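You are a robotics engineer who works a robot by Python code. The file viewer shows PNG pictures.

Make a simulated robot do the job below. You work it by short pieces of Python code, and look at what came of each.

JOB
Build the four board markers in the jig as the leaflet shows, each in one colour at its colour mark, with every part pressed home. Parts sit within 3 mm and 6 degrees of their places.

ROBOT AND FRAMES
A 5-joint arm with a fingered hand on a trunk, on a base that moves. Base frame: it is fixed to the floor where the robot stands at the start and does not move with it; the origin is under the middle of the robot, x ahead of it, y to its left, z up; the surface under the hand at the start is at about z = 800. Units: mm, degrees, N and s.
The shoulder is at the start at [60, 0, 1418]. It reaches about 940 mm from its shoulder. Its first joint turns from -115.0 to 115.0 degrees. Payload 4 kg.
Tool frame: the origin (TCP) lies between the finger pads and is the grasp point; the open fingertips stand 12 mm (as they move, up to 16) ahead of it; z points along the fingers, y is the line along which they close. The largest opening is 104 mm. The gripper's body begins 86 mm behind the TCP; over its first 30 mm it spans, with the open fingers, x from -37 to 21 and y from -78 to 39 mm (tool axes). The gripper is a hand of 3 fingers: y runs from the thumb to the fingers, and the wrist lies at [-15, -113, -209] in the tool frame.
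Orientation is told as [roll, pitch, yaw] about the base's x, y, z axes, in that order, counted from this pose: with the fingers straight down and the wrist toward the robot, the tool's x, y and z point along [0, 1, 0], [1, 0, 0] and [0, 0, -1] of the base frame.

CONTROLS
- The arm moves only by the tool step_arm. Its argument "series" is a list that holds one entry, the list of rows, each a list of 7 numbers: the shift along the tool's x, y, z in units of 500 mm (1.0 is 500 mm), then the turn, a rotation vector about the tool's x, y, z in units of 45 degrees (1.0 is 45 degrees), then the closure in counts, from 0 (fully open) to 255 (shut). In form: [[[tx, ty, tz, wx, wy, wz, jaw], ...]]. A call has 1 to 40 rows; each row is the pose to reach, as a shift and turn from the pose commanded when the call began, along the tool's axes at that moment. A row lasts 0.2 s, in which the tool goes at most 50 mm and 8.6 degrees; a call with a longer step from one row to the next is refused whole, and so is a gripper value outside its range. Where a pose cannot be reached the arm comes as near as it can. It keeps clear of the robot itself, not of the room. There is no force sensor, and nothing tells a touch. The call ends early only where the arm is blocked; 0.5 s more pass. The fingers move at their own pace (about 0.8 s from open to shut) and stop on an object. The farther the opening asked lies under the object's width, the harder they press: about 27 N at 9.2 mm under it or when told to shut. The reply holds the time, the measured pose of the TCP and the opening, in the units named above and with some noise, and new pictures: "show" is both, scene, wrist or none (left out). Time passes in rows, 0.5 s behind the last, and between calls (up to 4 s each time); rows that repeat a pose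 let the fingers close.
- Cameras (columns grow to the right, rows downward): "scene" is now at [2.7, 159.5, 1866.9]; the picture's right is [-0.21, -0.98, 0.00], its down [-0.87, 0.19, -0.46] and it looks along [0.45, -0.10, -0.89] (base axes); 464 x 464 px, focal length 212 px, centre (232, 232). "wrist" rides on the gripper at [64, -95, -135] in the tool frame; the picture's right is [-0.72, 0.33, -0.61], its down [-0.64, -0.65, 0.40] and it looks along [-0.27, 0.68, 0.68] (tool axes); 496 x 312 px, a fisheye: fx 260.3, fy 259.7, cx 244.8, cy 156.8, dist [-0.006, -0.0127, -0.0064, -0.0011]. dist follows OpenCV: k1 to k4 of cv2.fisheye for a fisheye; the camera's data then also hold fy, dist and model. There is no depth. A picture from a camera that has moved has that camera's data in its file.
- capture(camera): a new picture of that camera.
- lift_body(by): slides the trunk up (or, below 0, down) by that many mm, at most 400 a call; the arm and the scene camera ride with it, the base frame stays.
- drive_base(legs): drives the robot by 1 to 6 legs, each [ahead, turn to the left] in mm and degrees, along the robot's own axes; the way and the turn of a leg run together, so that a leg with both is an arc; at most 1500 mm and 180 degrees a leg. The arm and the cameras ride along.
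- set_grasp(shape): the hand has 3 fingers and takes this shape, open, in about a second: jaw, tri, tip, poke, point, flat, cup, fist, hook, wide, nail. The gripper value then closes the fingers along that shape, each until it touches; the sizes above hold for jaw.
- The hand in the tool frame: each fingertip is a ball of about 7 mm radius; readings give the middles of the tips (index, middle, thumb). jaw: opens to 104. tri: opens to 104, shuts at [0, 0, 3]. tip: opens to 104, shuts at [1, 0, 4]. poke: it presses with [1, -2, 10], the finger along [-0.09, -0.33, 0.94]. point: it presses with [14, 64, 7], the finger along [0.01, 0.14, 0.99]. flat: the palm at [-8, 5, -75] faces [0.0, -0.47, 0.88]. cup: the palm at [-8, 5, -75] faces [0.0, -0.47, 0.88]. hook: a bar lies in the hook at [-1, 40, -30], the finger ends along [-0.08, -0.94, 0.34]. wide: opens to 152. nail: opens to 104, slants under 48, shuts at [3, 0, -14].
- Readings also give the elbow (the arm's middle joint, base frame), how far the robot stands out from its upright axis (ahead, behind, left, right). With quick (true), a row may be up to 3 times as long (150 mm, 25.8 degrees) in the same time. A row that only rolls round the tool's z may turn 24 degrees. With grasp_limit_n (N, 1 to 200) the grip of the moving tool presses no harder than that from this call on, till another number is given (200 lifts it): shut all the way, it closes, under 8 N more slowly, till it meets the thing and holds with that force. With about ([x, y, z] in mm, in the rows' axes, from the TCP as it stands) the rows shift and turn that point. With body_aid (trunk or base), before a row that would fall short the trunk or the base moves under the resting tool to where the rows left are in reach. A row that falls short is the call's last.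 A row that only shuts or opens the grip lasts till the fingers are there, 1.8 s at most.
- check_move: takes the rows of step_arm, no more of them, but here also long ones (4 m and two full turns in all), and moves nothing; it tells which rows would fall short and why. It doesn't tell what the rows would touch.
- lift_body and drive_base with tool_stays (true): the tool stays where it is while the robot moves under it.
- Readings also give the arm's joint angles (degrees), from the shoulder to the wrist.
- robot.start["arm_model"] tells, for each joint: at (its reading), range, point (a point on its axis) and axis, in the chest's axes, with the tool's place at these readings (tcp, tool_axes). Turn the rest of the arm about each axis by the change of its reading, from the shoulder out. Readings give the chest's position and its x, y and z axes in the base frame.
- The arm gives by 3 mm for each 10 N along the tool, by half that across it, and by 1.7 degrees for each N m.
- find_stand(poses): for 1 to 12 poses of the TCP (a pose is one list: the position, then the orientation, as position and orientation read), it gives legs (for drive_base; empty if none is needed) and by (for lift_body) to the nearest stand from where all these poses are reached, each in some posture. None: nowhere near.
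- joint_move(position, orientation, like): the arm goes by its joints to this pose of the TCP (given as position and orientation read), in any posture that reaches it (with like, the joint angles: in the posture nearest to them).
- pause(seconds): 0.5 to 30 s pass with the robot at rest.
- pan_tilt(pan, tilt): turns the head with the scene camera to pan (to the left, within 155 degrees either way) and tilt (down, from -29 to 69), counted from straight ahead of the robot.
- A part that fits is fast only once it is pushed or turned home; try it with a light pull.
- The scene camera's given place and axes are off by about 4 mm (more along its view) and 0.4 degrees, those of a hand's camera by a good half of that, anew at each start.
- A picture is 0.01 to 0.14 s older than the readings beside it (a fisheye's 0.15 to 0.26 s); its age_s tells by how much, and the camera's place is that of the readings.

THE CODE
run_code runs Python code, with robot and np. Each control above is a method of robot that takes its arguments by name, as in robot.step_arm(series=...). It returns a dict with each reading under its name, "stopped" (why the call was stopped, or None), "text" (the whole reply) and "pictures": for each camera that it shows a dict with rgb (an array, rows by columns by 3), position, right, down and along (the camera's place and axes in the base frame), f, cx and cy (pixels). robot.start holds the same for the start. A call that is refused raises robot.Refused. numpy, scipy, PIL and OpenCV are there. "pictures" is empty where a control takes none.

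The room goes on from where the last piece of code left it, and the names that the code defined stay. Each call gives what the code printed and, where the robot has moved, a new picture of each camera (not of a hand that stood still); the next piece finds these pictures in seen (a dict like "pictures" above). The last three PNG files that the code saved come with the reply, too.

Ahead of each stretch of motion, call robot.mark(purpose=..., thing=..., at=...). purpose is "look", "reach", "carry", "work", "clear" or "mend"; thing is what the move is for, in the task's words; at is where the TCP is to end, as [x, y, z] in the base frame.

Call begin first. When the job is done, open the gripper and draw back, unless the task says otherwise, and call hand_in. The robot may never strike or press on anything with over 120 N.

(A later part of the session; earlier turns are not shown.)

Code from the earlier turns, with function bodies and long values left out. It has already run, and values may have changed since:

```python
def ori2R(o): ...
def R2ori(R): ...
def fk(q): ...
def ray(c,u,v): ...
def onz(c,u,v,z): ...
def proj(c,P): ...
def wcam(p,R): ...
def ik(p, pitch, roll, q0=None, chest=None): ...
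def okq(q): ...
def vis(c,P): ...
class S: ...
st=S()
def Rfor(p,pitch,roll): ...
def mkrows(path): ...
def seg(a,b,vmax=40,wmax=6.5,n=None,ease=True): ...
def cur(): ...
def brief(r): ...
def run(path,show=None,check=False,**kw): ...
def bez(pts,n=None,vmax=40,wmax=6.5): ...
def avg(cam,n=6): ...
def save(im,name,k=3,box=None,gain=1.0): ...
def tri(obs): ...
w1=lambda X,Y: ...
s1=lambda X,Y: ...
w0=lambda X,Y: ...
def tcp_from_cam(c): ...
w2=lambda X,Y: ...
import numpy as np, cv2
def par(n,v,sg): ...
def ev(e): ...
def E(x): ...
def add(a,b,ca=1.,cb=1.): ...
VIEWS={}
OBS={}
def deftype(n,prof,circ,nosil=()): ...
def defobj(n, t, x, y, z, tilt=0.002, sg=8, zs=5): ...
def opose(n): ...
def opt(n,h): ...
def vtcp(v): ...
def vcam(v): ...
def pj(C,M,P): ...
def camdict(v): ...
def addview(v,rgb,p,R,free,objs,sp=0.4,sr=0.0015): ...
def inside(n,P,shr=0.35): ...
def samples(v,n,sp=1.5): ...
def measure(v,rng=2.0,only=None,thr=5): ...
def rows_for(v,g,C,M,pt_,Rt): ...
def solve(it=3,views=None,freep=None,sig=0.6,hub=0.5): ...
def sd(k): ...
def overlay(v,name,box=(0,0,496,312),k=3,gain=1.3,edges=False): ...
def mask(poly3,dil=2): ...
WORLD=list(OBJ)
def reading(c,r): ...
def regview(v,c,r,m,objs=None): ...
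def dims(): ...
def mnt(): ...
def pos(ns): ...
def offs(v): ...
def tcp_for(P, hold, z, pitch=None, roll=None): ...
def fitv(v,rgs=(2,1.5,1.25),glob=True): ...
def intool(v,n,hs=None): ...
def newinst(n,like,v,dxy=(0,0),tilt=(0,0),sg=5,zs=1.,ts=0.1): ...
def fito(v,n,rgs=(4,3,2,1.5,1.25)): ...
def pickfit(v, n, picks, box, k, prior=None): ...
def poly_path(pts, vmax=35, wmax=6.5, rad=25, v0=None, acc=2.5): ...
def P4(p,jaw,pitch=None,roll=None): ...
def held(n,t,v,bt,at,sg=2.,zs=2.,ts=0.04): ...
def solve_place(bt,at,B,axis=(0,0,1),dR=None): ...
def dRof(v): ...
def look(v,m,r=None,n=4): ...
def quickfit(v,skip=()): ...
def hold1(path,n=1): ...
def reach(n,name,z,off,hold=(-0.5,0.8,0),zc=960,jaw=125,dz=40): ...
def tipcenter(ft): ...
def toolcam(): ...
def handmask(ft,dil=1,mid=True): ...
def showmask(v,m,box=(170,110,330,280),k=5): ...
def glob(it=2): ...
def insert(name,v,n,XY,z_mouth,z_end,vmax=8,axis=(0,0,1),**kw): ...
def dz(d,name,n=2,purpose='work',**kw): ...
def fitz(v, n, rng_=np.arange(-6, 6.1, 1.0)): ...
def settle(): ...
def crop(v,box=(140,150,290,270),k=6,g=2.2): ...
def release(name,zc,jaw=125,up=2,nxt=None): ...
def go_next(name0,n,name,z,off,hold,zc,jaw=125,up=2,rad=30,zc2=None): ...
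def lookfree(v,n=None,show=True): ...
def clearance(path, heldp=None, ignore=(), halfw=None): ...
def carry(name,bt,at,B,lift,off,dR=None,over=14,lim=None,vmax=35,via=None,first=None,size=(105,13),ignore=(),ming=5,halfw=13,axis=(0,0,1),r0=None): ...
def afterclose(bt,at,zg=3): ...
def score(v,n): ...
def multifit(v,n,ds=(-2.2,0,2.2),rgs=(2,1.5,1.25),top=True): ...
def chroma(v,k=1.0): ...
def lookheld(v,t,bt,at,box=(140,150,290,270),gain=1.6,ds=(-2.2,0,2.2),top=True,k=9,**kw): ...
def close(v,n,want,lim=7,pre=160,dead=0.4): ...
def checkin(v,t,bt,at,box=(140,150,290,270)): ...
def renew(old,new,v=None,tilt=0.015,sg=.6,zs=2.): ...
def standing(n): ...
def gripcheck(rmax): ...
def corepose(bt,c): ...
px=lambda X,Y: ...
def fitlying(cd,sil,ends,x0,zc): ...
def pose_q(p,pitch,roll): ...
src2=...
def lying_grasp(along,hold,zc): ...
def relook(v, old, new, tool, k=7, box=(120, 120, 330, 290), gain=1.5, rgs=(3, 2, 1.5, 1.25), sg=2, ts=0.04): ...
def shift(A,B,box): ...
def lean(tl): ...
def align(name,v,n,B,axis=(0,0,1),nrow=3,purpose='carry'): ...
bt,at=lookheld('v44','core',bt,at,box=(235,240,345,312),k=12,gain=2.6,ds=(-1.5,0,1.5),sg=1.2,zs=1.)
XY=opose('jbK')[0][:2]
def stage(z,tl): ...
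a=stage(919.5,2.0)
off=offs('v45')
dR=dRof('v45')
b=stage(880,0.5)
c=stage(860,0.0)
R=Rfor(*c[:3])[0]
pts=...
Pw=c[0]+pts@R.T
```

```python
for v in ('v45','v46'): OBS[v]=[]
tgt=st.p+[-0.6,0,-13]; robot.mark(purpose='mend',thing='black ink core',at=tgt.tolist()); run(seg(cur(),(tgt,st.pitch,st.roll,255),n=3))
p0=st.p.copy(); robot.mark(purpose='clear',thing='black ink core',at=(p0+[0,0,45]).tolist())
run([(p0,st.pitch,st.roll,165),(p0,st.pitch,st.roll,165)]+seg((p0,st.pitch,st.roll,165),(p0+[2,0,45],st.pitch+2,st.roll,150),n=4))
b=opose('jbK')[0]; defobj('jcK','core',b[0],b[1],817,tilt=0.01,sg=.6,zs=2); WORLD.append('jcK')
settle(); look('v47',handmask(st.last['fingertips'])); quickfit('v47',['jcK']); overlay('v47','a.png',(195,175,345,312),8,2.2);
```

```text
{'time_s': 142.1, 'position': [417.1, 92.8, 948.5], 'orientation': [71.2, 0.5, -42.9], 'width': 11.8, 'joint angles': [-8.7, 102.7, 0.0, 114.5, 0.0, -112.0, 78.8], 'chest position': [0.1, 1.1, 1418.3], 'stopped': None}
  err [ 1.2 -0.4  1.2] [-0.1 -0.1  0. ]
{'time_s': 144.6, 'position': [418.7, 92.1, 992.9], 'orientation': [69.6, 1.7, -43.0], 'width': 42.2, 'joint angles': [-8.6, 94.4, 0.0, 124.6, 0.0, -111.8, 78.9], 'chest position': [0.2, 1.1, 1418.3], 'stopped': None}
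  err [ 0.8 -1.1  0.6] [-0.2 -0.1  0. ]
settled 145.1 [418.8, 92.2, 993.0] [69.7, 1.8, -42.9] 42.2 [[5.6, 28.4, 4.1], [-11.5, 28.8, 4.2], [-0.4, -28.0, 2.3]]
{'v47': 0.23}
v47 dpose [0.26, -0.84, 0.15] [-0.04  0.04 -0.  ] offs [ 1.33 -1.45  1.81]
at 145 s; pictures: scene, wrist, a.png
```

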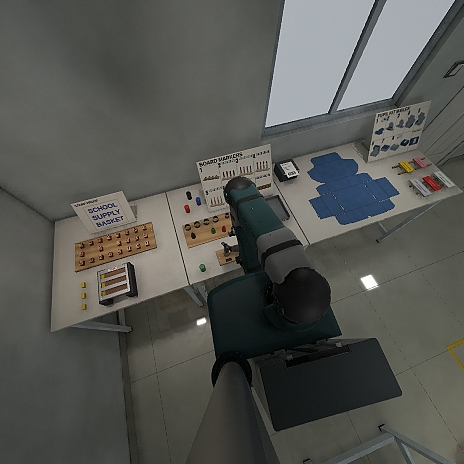

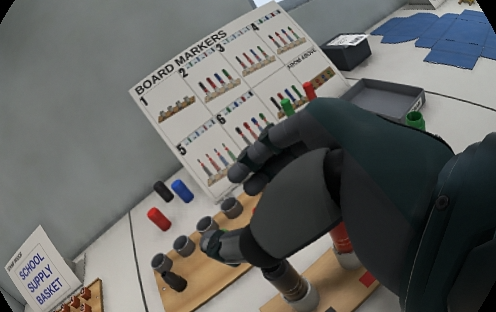

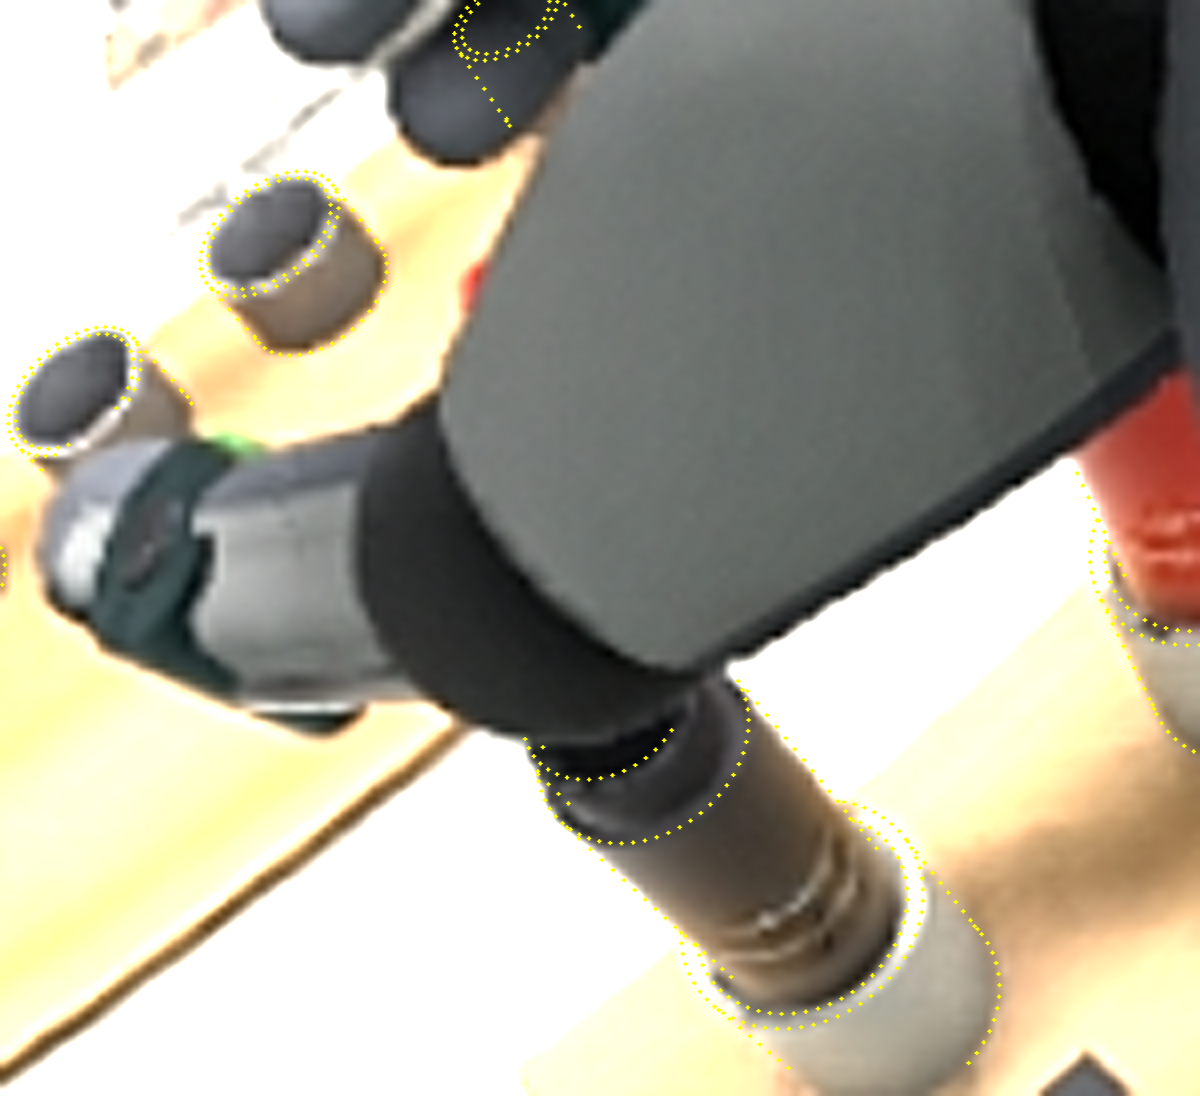

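```python
OBS['v47']=[]; renew('jbK','jbK2'); standing('jbK2')
print(opt('cG','c_H'),opt('cR','c_H'))
tgt=tcp_for(opose('cG')[0],(-1.4,-2,0),912.5)-np.array([1.6,0,1.5])
path=poly_path([cur(),(np.array([540,30,1010.]),130,28,150),P4(np.r_[tgt[:2],965],150),P4(tgt,150)],vmax=40,wmax=7,rad=[60,30],acc=3.5); print(len(path)); clearance(path)
robot.mark(purpose='reach',thing='green ink core',at=tgt.tolist()); run(path)
lookfree('v48','cG')
```

```text
[661.44211321 -59.55273026 920.52403299] [ 668.24448072 -114.02811811  920.52430474]
20
gaps [(('cG', 'hand'), (11.8, [662.0, -58.0, 917.0])), (('cR', 'hand'), (30.0, [662.0, -58.0, 911.0])), (('jcK', 'hand'), (48.5, [419.0, 93.0, 992.0])), (('jbK2', 'hand'), (57.6, [419.0, 93.0, 992.0]))]
{'time_s': 149.5, 'position': [664.2, -56.3, 911.8], 'orientation': [0.1, 0.2, -6.9], 'width': 42.3, 'joint angles': [6.8, 79.2, 0.0, 81.4, 0.0, -17.4, 0.2], 'chest position': [0.3, 1.2, 1418.3], 'stopped': None}
  err [2.  1.9 0.8] [0.1 0.2 0.1]
settled 150.0 [664.1, -56.3, 912.1] [0.1, 0.1, -6.9] 42.3 [[5.6, 28.4, 4.1], [-11.5, 28.8, 4.2], [-0.4, -28.0, 2.3]]
{'v48': 0.23}
v48 dpose [0.45, -0.53, 0.68] [ 0.04  0.03 -0.04] offs [2.28 1.89 2.63]
cG in tool: axis at z=0 [-3.62 -2.62] base [ -3.88  -2.14 105.37] tilt [ 0.14 -0.26]
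at 150 s; pictures: scene, wrist, a.png
```

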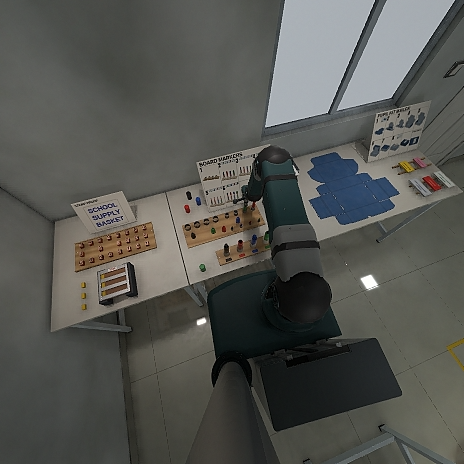

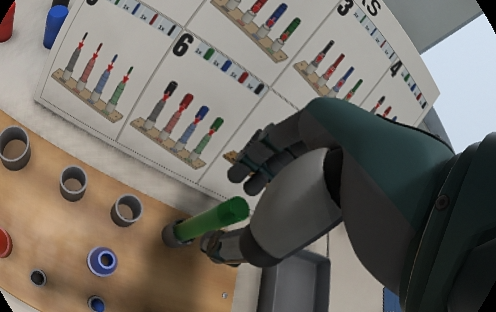

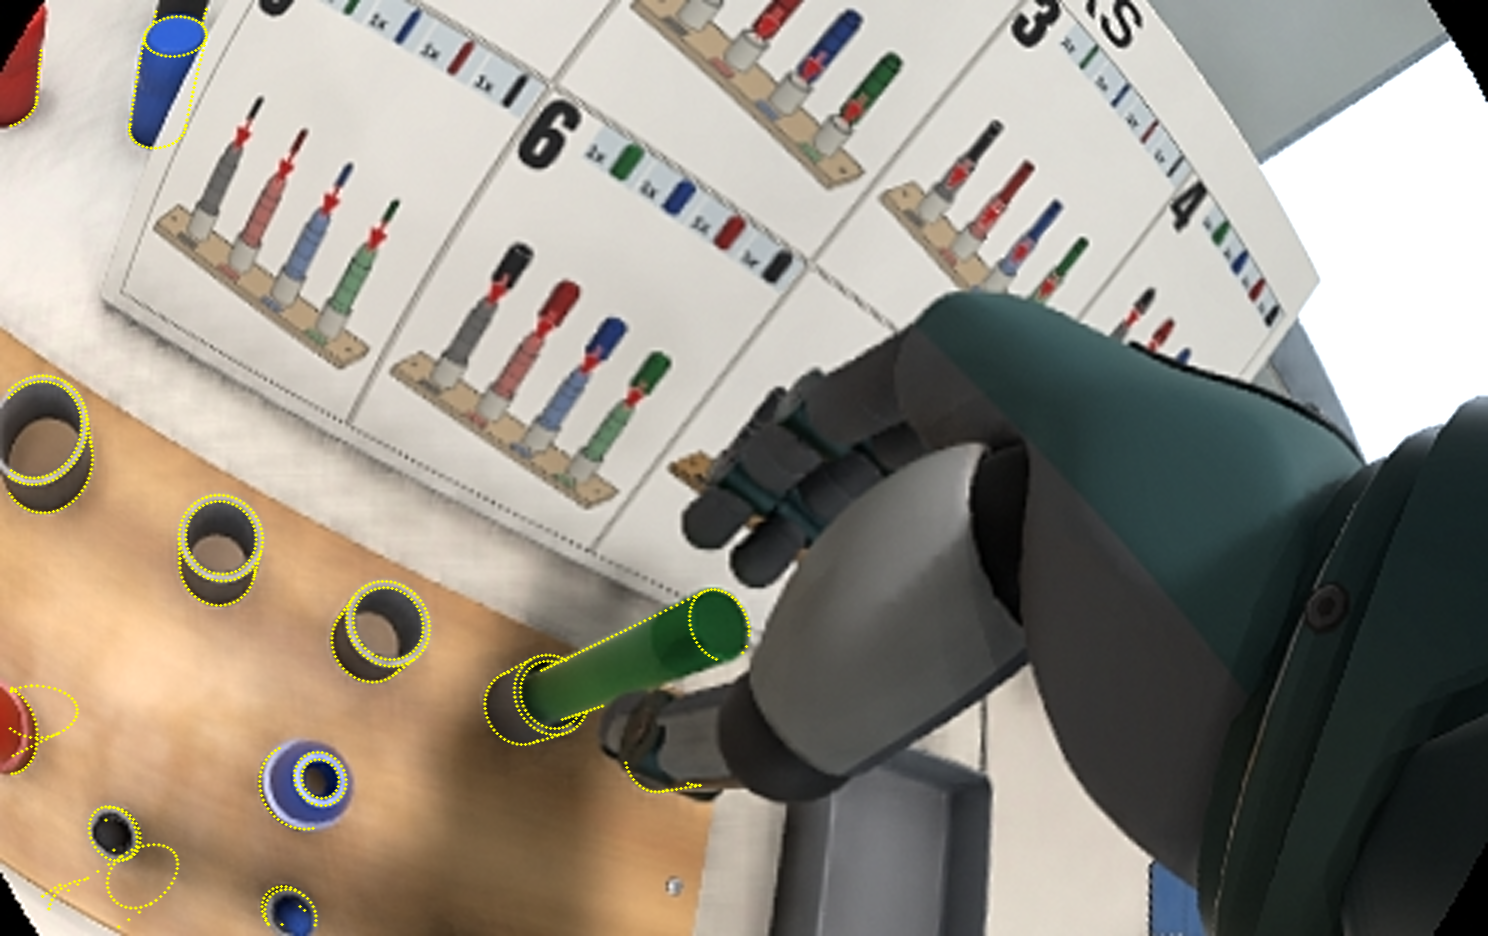

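```python
src3=src2[src2.index('def samples'):].replace("ok=(uv[:,0]>3)&","ok=(((g['P']-C)@M[:,2])>0.35*np.linalg.norm(g['P']-C,axis=1))&(uv[:,0]>3)&"); exec(src3)
for v in VIEWS:
    C,M=vcam(v); OBS[v]=[g for g in OBS.get(v,[]) if ((g['P']-C)@M[:,2]>0.35*np.linalg.norm(g['P']-C,axis=1)).all()]
quickfit('v48'); intool('v48','cG')
def firm(lim):
    r=run([cur(),cur()],grasp_limit_n=lim); settle(); c,rr=tipcenter(st.last['fingertips']); print('grip',c.round(1),round(rr,1)); return c,rr
bt,at=close('v48','cG',(-1.4,-2.0),pre=180); WORLD.remove('cG'); c,rr=firm(12)
bt,at=afterclose(bt,at); bt,at=lookheld('v49','core',bt,at,sg=1,zs=.7)
```

```text
{'v48': 0.22}
v48 dpose [0.46, -0.54, 0.66] [ 0.04  0.   -0.03] offs [2.29 1.88 2.61]
cG in tool: axis at z=0 [-3.61 -2.64] base [ -3.87  -2.22 105.35] tilt [ 0.14 -0.23]
shift [-2.22 -0.63  0.  ]
{'time_s': 151.8, 'position': [662.9, -59.6, 914.0], 'orientation': [0.0, 0.1, -7.0], 'width': 10.9, 'joint angles': [7.1, 79.1, 0.0, 81.8, 0.0, -17.8, 0.0], 'chest position': [0.2, 1.1, 1418.3], 'stopped': None}
  err [1.6 0.7 3. ] [0.  0.1 0.2]
[[5.6, 10.3, 4.1], [-11.3, 5.5, 3.6], [-0.5, -19.2, 3.4]]
{'time_s': 152.5, 'position': [662.9, -59.5, 913.9], 'orientation': [0.0, 0.1, -7.0], 'width': 10.0, 'joint angles': [7.1, 79.1, 0.0, 81.8, 0.0, -17.8, 0.0], 'chest position': [0.2, 1.1, 1418.3], 'stopped': None}
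  err [1.6 0.8 2.9] [0.  0.1 0.2]
settled 153.0 [662.9, -59.6, 913.9] [0.0, 0.1, -7.0] 9.1 [[5.5, 10.0, 4.3], [-11.4, 6.7, 3.3], [0.6, -15.8, 2.2]]
grip [-0.9 -2.1] 13.7
tipcenter [-0.9  -2.15] 13.7
{'v49': 0.2}
v49 dpose [0.07, 0.13, 0.25] [-0.    0.06 -0.  ] offs [1.9  1.56 3.  ]
27.4 [661.1 -61.  808.4] [-0.4  0.5]
27.4 [661.1 -61.  808.4] [-0.4  0.5]
27.4 [661.1 -61.  808.4] [-0.4  0.5]
26.6 [661.3 -59.5 808.6] [-0.7 -0.4]
26.5 [661.3 -59.5 808.6] [-0.7 -0.4]
Hv49 [661.2 -60.7 808.4] [-0.5  0.3] 0.71 0.69
Hv49 in tool: axis at z=0 [-1.75 -2.8 ] base [ -2.44  -1.46 105.58] tilt [ 0.37 -0.73]
at 153 s; pictures: scene, wrist, a.png
```

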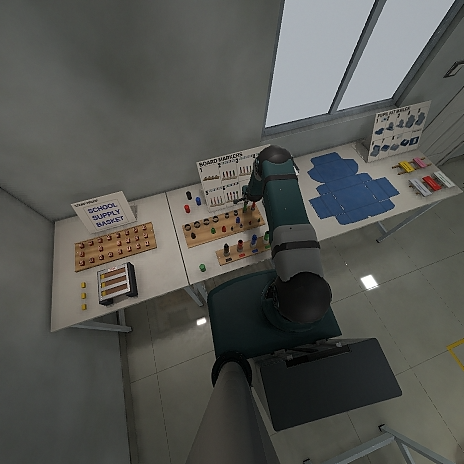

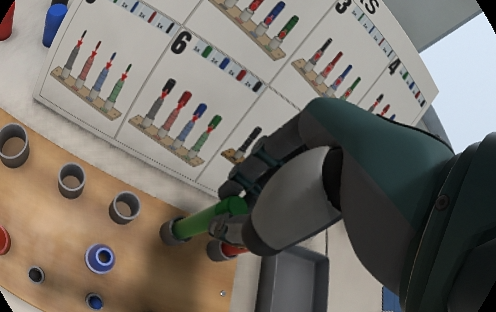

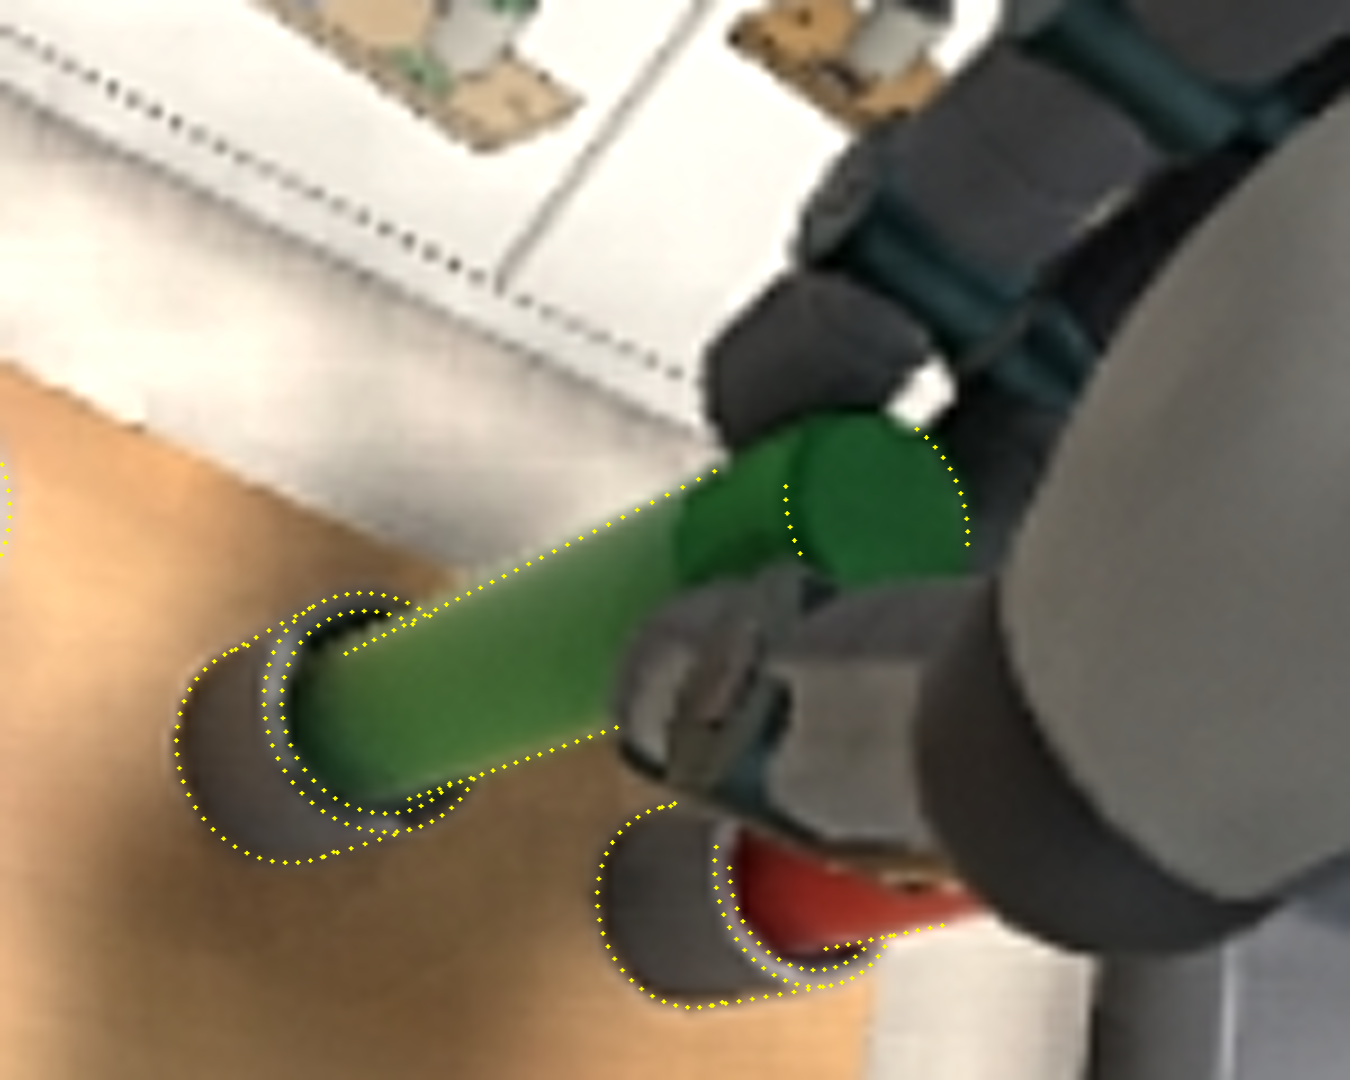

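```python
VIEWS['v49']['skip'].add(('Hv49',None)); measure('v49',1.25)
bt=np.array([-2.4,-2.8,105.4]); at=np.array([-1.5,-2.6,0])-bt; at/=np.linalg.norm(at)
B=opt('jbG','b_H')+[0,0,4.5]
carry('green ink core',bt,at,B,80,(-0.3,-0.3,1.5),over=16,size=(112,8.2),ignore=['hcG'],halfw=8,via=(530,-100,1046),ming=2)
settle(); print(tipcenter(st.last['fingertips'])); bt,at=lookheld('v50','core',bt,at,box=(125,170,275,280),zs=1.); print(opt('jbG','b_H')); overlay('v50','b.png');
```

```text
gaps [(('jbG', 'part'), (3.0, [449.0, -124.0, 1026.0])), (('cR', 'hand'), (25.1, [661.0, -60.0, 922.0])), (('hcR', 'part'), (31.9, [661.0, -60.0, 939.0])), (('cR', 'part'), (35.9, [657.0, -62.0, 980.0]))]
{'time_s': 156.0, 'position': [449.1, -125.1, 1024.6], 'orientation': [0.6, -0.2, -20.7], 'width': 8.5, 'joint angles': [19.9, 53.4, 0.0, 132.8, 0.0, -43.4, 1.0], 'chest position': [0.1, 0.9, 1418.3], 'stopped': None}
  err [-0.2 -1.4 -1.5] [ 0.1 -0.1 -0.1]
settled 156.5 [449.1, -125.2, 1024.7] [0.6, -0.2, -20.7] 8.5 [[5.5, 10.0, 4.3], [-11.4, 6.7, 3.3], [0.6, -15.8, 2.2]]
(array([-0.89973205, -2.14985709]), np.float64(13.732283044965806))
{'v50': 0.21}
v50 dpose [0.0, -0.08, 0.07] [ 0.02  0.01 -0.02] offs [ 0.    0.07 -0.73]
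80.2 [ 447.5 -122.5  919.8] [-1.  -0.9]
80.1 [ 447.7 -122.9  920. ] [-1.1 -0.6]
79.8 [ 447.7 -122.9  919.9] [-1.1 -0.6]
79.7 [ 447.7 -122.9  920. ] [-1.1 -0.7]
77.8 [ 447.2 -121.9  919.7] [-0.8 -1.3]
Hv50 [ 447.5 -122.5  919.9] [-1.  -0.9] 0.25 0.35
Hv50 in tool: axis at z=0 [-1.76 -3.19] base [ -0.89  -2.32 105.51] tilt [-0.47 -0.48]
[ 446.01889661 -124.48107095  917.6784049 ]
at 157 s; pictures: scene, wrist, a.png, b.png
```

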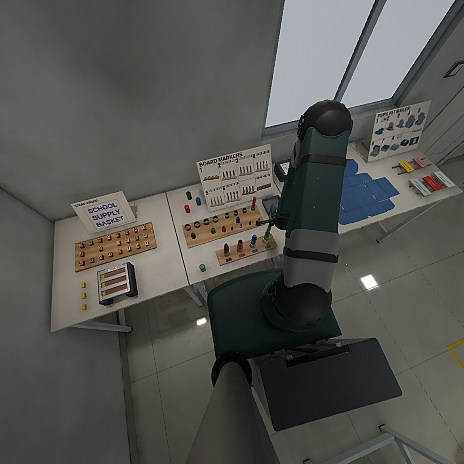

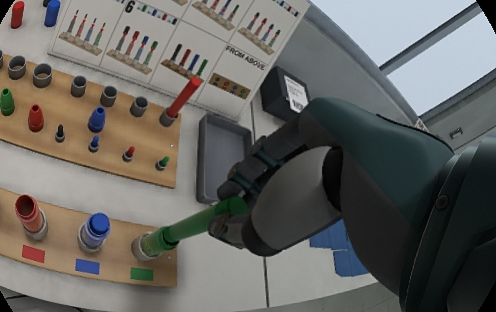

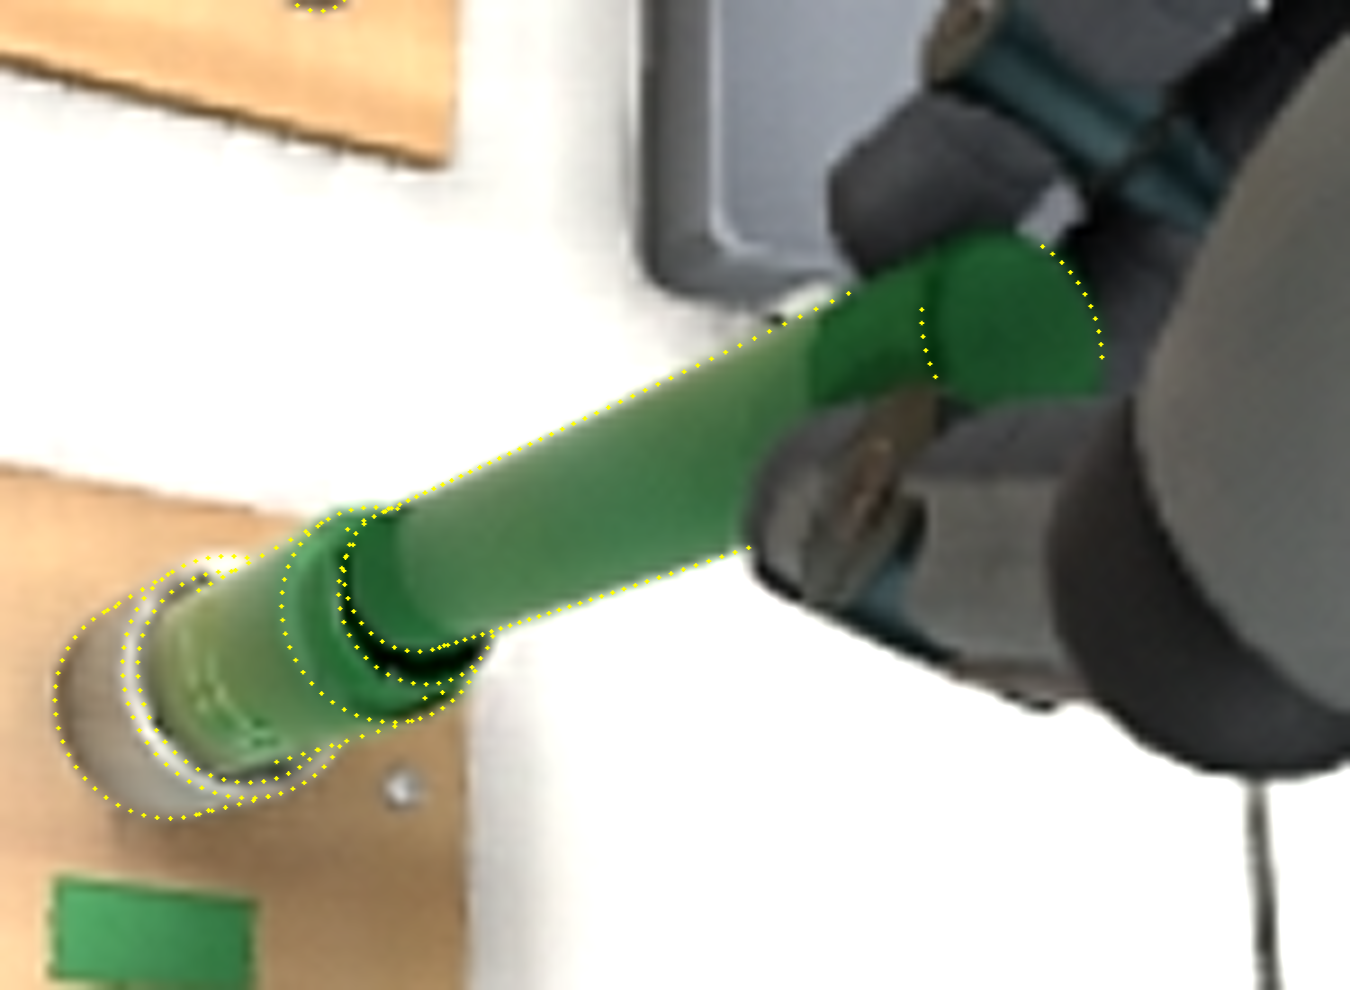

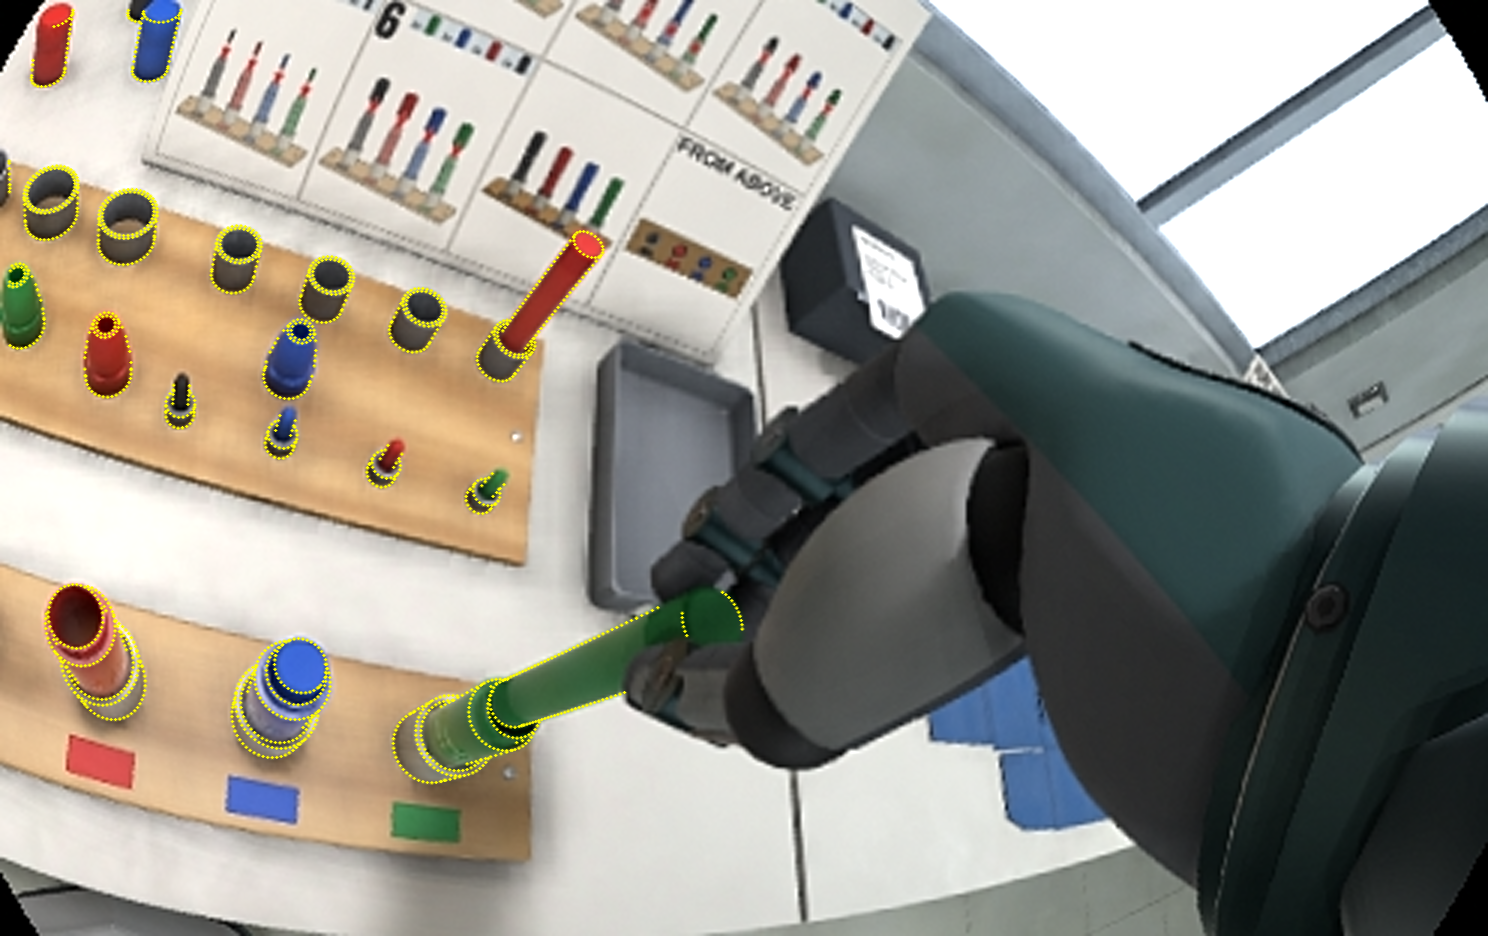

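```python
def slide(name,v,n,XY,z0,z1,z2,v1=5,v2=14,keep=False,**kw):
    bt,at=intool(v,n); off=offs(v); dR=dRof(v); j=st.jaw; S_=[]
    for z in (z0,z1,z2):
        if keep:
            b=opose(n)[0]; S_.append((st.p+np.r_[XY[:2],z]-b,st.pitch,st.roll,j))
        else:
            p,pi,ro=solve_place(bt,at,[XY[0],XY[1],z],(0,0,1),dR); S_.append((p-off,pi,ro,j))
    print('corr',(S_[0][0]-st.p).round(2),round(S_[0][1]-st.pitch,2),round(S_[0][2]-st.roll,2))
    n1=max(1,int(np.ceil((z0-z1)/v1))); path=[S_[0]]+seg(S_[0],S_[1],n=n1,ease=False)
    if z1-z2>0.1: path+=poly_path([S_[1],S_[2]],vmax=v2,acc=1.5)
    robot.mark(purpose='work',thing=name,at=S_[2][0].tolist()); run(path,**kw); return bt,at
bt,at=align('green ink core','v50','Hv50',opt('jbG','b_H')+[0,0,2.5])
settle(); bt,at=lookheld('v51','core',bt,at,box=(125,170,275,280),ds=(-1.2,0,1.2),sg=1,zs=.5); e=opose('Hv51')[0]-opt('jbG','b_H'); print(e.round(2))
assert np.hypot(e[0],e[1])<1.6
bt,at=slide('green ink core','v51','Hv51',opose('jbG')[0],919.3,908,928.8-105.5)
checkin('v52','core',bt,at,box=(140,160,290,270))
```

```text
Hv50 in tool: axis at z=0 [-1.76 -3.19] base [ -0.89  -2.32 105.51] tilt [-0.47 -0.48]
corr [ 0.33 -0.22  0.28] 0.61 -2.01 [ 19.8  52.7   0.  132.6   0.  -41.8  -1.2]
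{'time_s': 157.4, 'position': [448.1, -124.6, 1027.3], 'orientation': [-0.6, 0.3, -18.9], 'width': 8.5, 'joint angles': [19.8, 52.8, 0.0, 132.8, 0.0, -42.4, -1.0], 'chest position': [0.2, 1.0, 1418.3], 'stopped': None}
  err [-1.5 -0.7  0.9] [ 0.  -0.2 -0.1]
settled 157.9 [448.1, -124.6, 1027.3] [-0.6, 0.3, -18.9] 8.5 [[5.5, 10.0, 4.3], [-11.4, 6.7, 3.3], [0.6, -15.8, 2.2]]
{'v51': 0.21}
v51 dpose [0.02, -0.0, 0.12] [ 0.01 -0.01 -0.05] offs [-0.54  0.01  1.23]
78.4 [ 446.1 -125.1  922. ] [-0.3  0.2]
78.4 [ 446.1 -125.   922. ] [-0.3  0.2]
78.4 [ 446.1 -125.   922. ] [-0.3  0.2]
78.4 [ 446.1 -125.   922. ] [-0.3  0.2]
78.3 [ 446.2 -125.   922. ] [-0.3  0.2]
Hv51 [ 446.1 -125.   922. ] [-0.3  0.2] 0.2 0.27
Hv51 in tool: axis at z=0 [-1.83 -3.07] base [ -1.14  -2.02 105.64] tilt [-0.38 -0.57]
[ 0.11 -0.56  4.31]
Hv51 in tool: axis at z=0 [-1.83 -3.07] base [ -1.14  -2.02 105.64] tilt [-0.38 -0.57]
corr [ 0.44  0.14 -2.7 ] 0.37 0.18
{'time_s': 160.8, 'position': [448.3, -122.5, 928.9], 'orientation': [-0.6, 0.7, -18.9], 'width': 7.7, 'joint angles': [19.6, 70.8, 0.0, 120.9, 0.0, -48.1, -0.9], 'chest position': [0.1, 1.1, 1418.3], 'stopped': None}
  err [-1.8  1.3  1.2] [-0.  -0.2  0.1]
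settled 161.3 [448.2, -122.6, 928.9] [-0.6, 0.7, -18.9] 7.7 [[5.5, 10.0, 4.3], [-11.4, 6.7, 3.3], [0.6, -15.8, 2.2]]
{'v52': 0.19}
v52 dpose [0.16, -0.21, -0.32] [ 0.01 -0.01 -0.05] offs [-0.58  1.36  1.33]
base if no slip [ 445.8 -123.2  823.4]
at 161 s; pictures: scene, wrist, a.png, b.png
```

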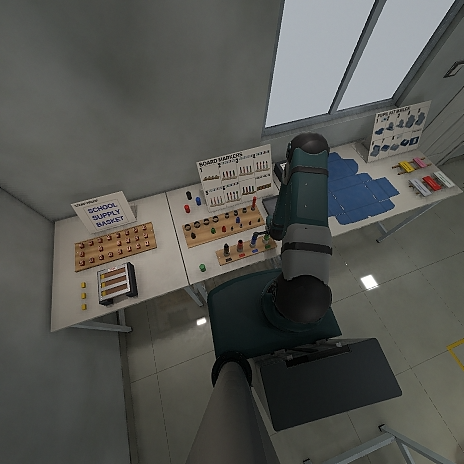

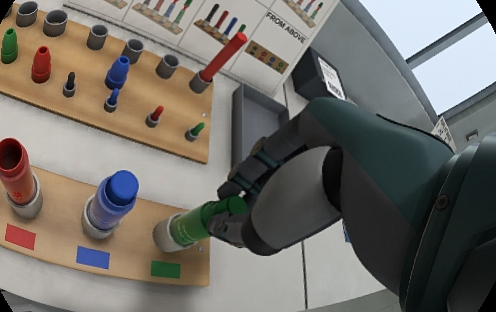

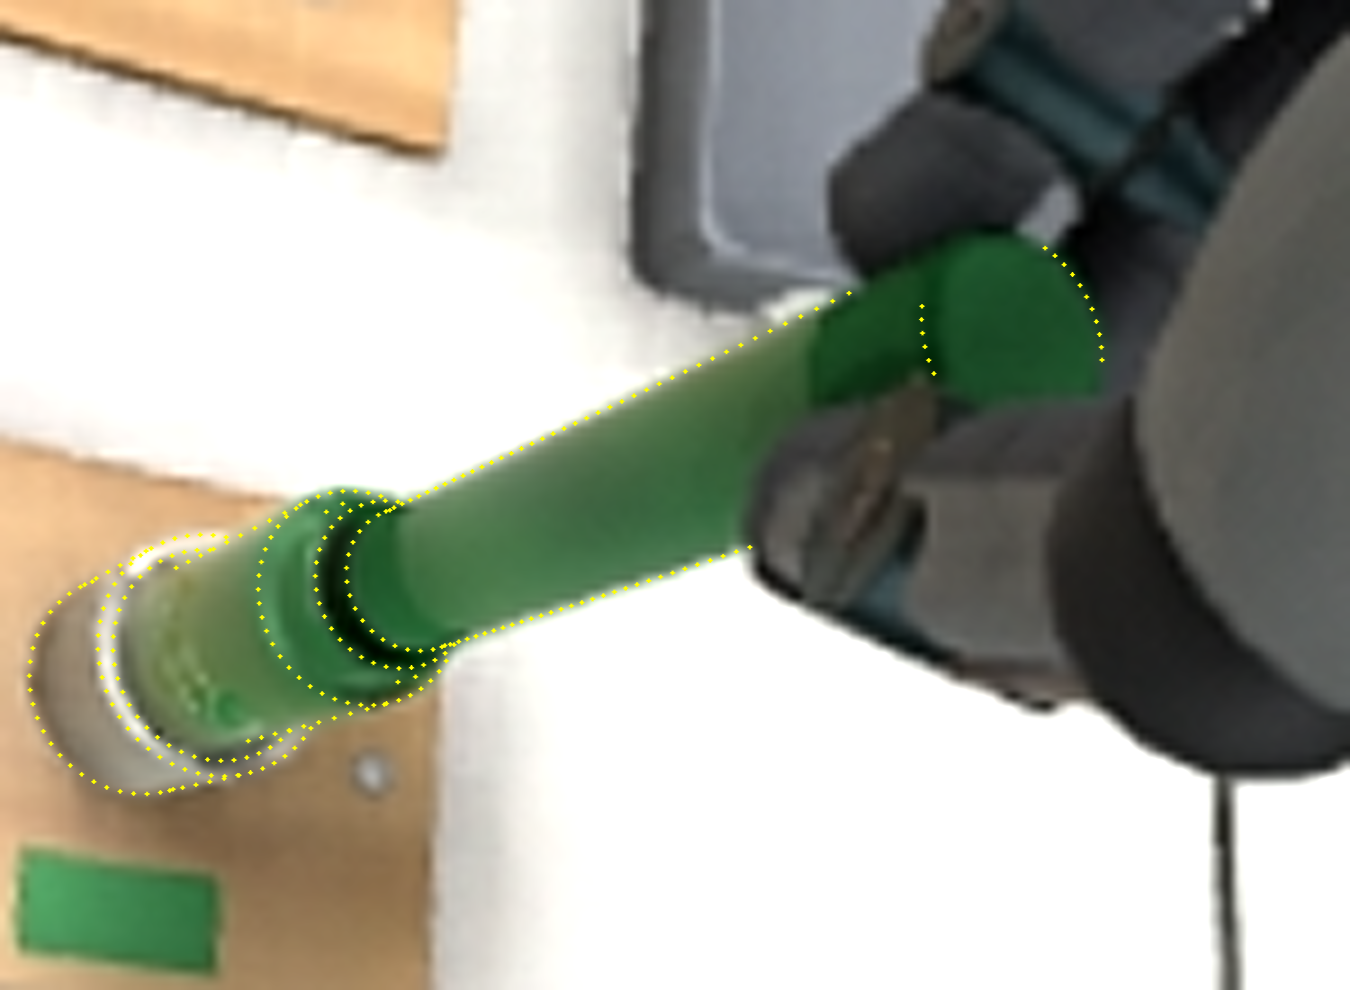

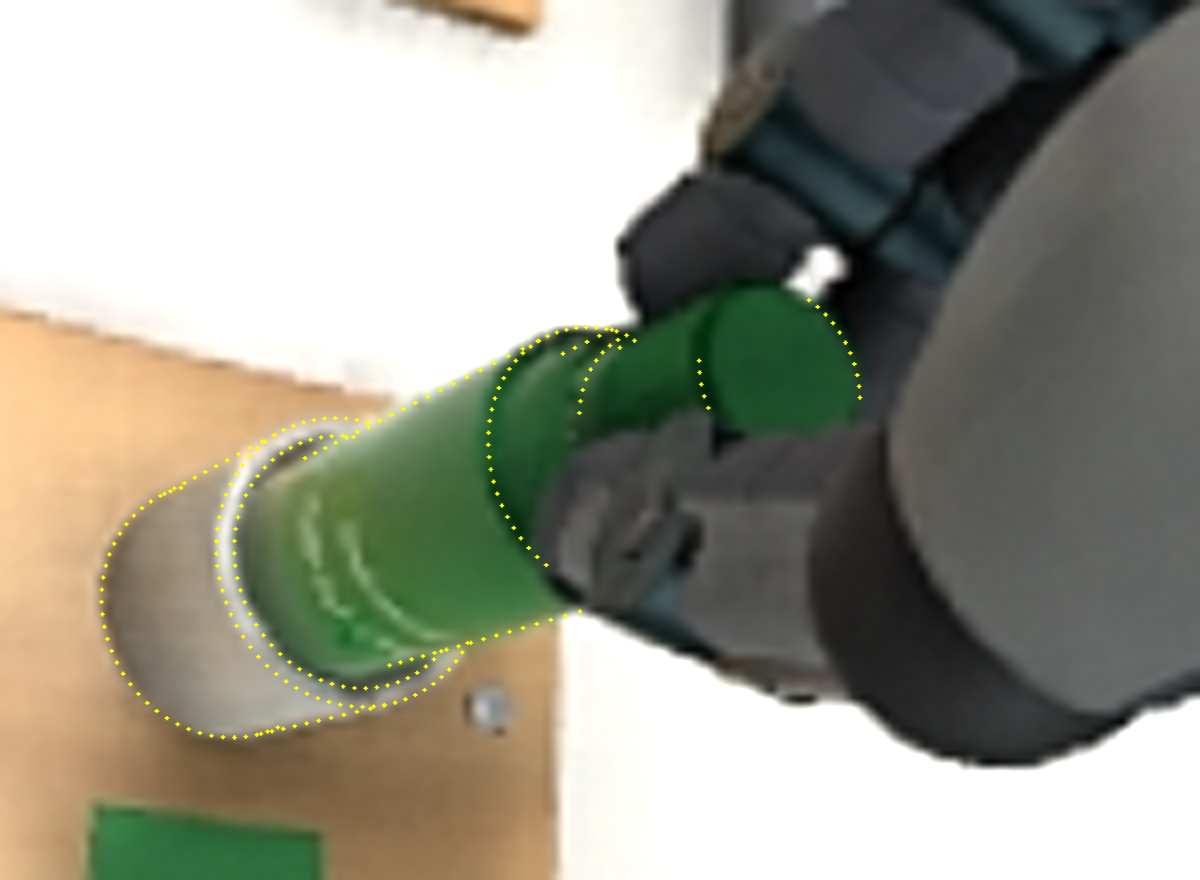

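```python
renew('jbG','jbG2'); standing('jbG2'); b=opose('jbG2')[0]; defobj('jcG','core',b[0],b[1],817,tilt=0.01,sg=.6,zs=2); WORLD.append('jcG')
go_next('green ink core','cR','red ink core',912.5,(2.0,1.5,2.3),(-1.4,-2.0,0),962,jaw=150,up=1,rad=22)
lookfree('v53','cR',show=False)
bt,at=close('v53','cR',(-1.4,-2.0),pre=180); WORLD.remove('cR'); c,rr=firm(12)
bt,at=afterclose(bt,at); bt,at=lookheld('v54','core',bt,at,sg=1,zs=.7); overlay('v53','b.png');
```

```text
{'time_s': 163.0, 'position': [450.1, -123.2, 928.9], 'orientation': [-0.6, 0.7, -18.9], 'width': 42.6, 'joint angles': [19.6, 70.7, 0.0, 120.9, 0.0, -47.9, -0.9], 'chest position': [0.2, 1.0, 1418.3], 'stopped': None}
  err [0.  0.6 0.2] [-0.  -0.2  0.1]
{'time_s': 165.7, 'position': [667.8, -114.9, 911.2], 'orientation': [0.1, -0.3, -12.2], 'width': 42.6, 'joint angles': [12.1, 80.6, 0.0, 78.1, 0.0, -15.9, 0.1], 'chest position': [0.1, 1.0, 1418.3], 'stopped': None}
  err [-0.8 -0.5  1. ] [ 0.  -0.3 -0.1]
settled 166.2 [667.7, -114.9, 911.3] [0.1, -0.3, -12.2] 42.6 [[5.8, 30.1, 4.3], [-10.5, 28.4, 3.3], [-0.3, -29.1, 3.1]]
{'v53': 0.22}
v53 dpose [-0.02, -0.02, -0.14] [-0.    0.01 -0.09] offs [-0.32 -0.19  1.12]
cR in tool: axis at z=0 [ 0.55 -0.18] base [  0.45  -0.47 103.08] tilt [0.06 0.16]
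shift [1.95 1.81 0.  ]
{'time_s': 168.1, 'position': [670.0, -113.5, 911.0], 'orientation': [0.2, -0.3, -12.2], 'width': 9.4, 'joint angles': [11.9, 80.8, 0.0, 77.6, 0.0, -15.6, 0.3], 'chest position': [0.2, 1.0, 1418.3], 'stopped': None}
  err [-0.8 -0.6  0.8] [ 0.1 -0.3 -0.2]
[[5.8, 9.1, 4.1], [-10.9, 10.2, 3.7], [0.3, -14.9, 3.4]]
{'time_s': 169.0, 'position': [670.0, -113.5, 910.9], 'orientation': [0.2, -0.3, -12.2], 'width': 8.8, 'joint angles': [11.9, 80.8, 0.0, 77.6, 0.0, -15.6, 0.3], 'chest position': [0.2, 1.1, 1418.3], 'stopped': None}
  err [-0.8 -0.6  0.7] [ 0.1 -0.3 -0.2]
settled 169.5 [670.1, -113.4, 911.0] [0.2, -0.3, -12.2] 8.4 [[5.8, 9.1, 4.1], [-10.9, 10.2, 3.7], [0.4, -13.9, 3.1]]
grip [-3.2 -0.9] 13.5
tipcenter [-3.25 -0.91] 13.5
{'v54': 0.21}
v54 dpose [0.22, 0.08, -0.05] [-0.05  0.06 -0.05] offs [-0.03  0.45  0.84]
31.5 [ 667.3 -113.9  808.1] [ 1.3 -1. ]
31.4 [ 667.3 -114.   808.1] [ 1.3 -0.9]
31.1 [ 667.5 -113.8  808.1] [ 1.2 -1. ]
31.1 [ 667.5 -113.8  808.1] [ 1.2 -1. ]
31.1 [ 667.5 -113.8  808.1] [ 1.2 -1. ]
Hv54 [ 667.4 -113.9  808.1] [ 1.2 -1. ] 0.67 0.68
Hv54 in tool: axis at z=0 [-3.4  -0.45] base [ -2.61  -3.36 102.95] tilt [-0.44  1.62]
at 169 s; pictures: scene, wrist, a.png, b.png
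```

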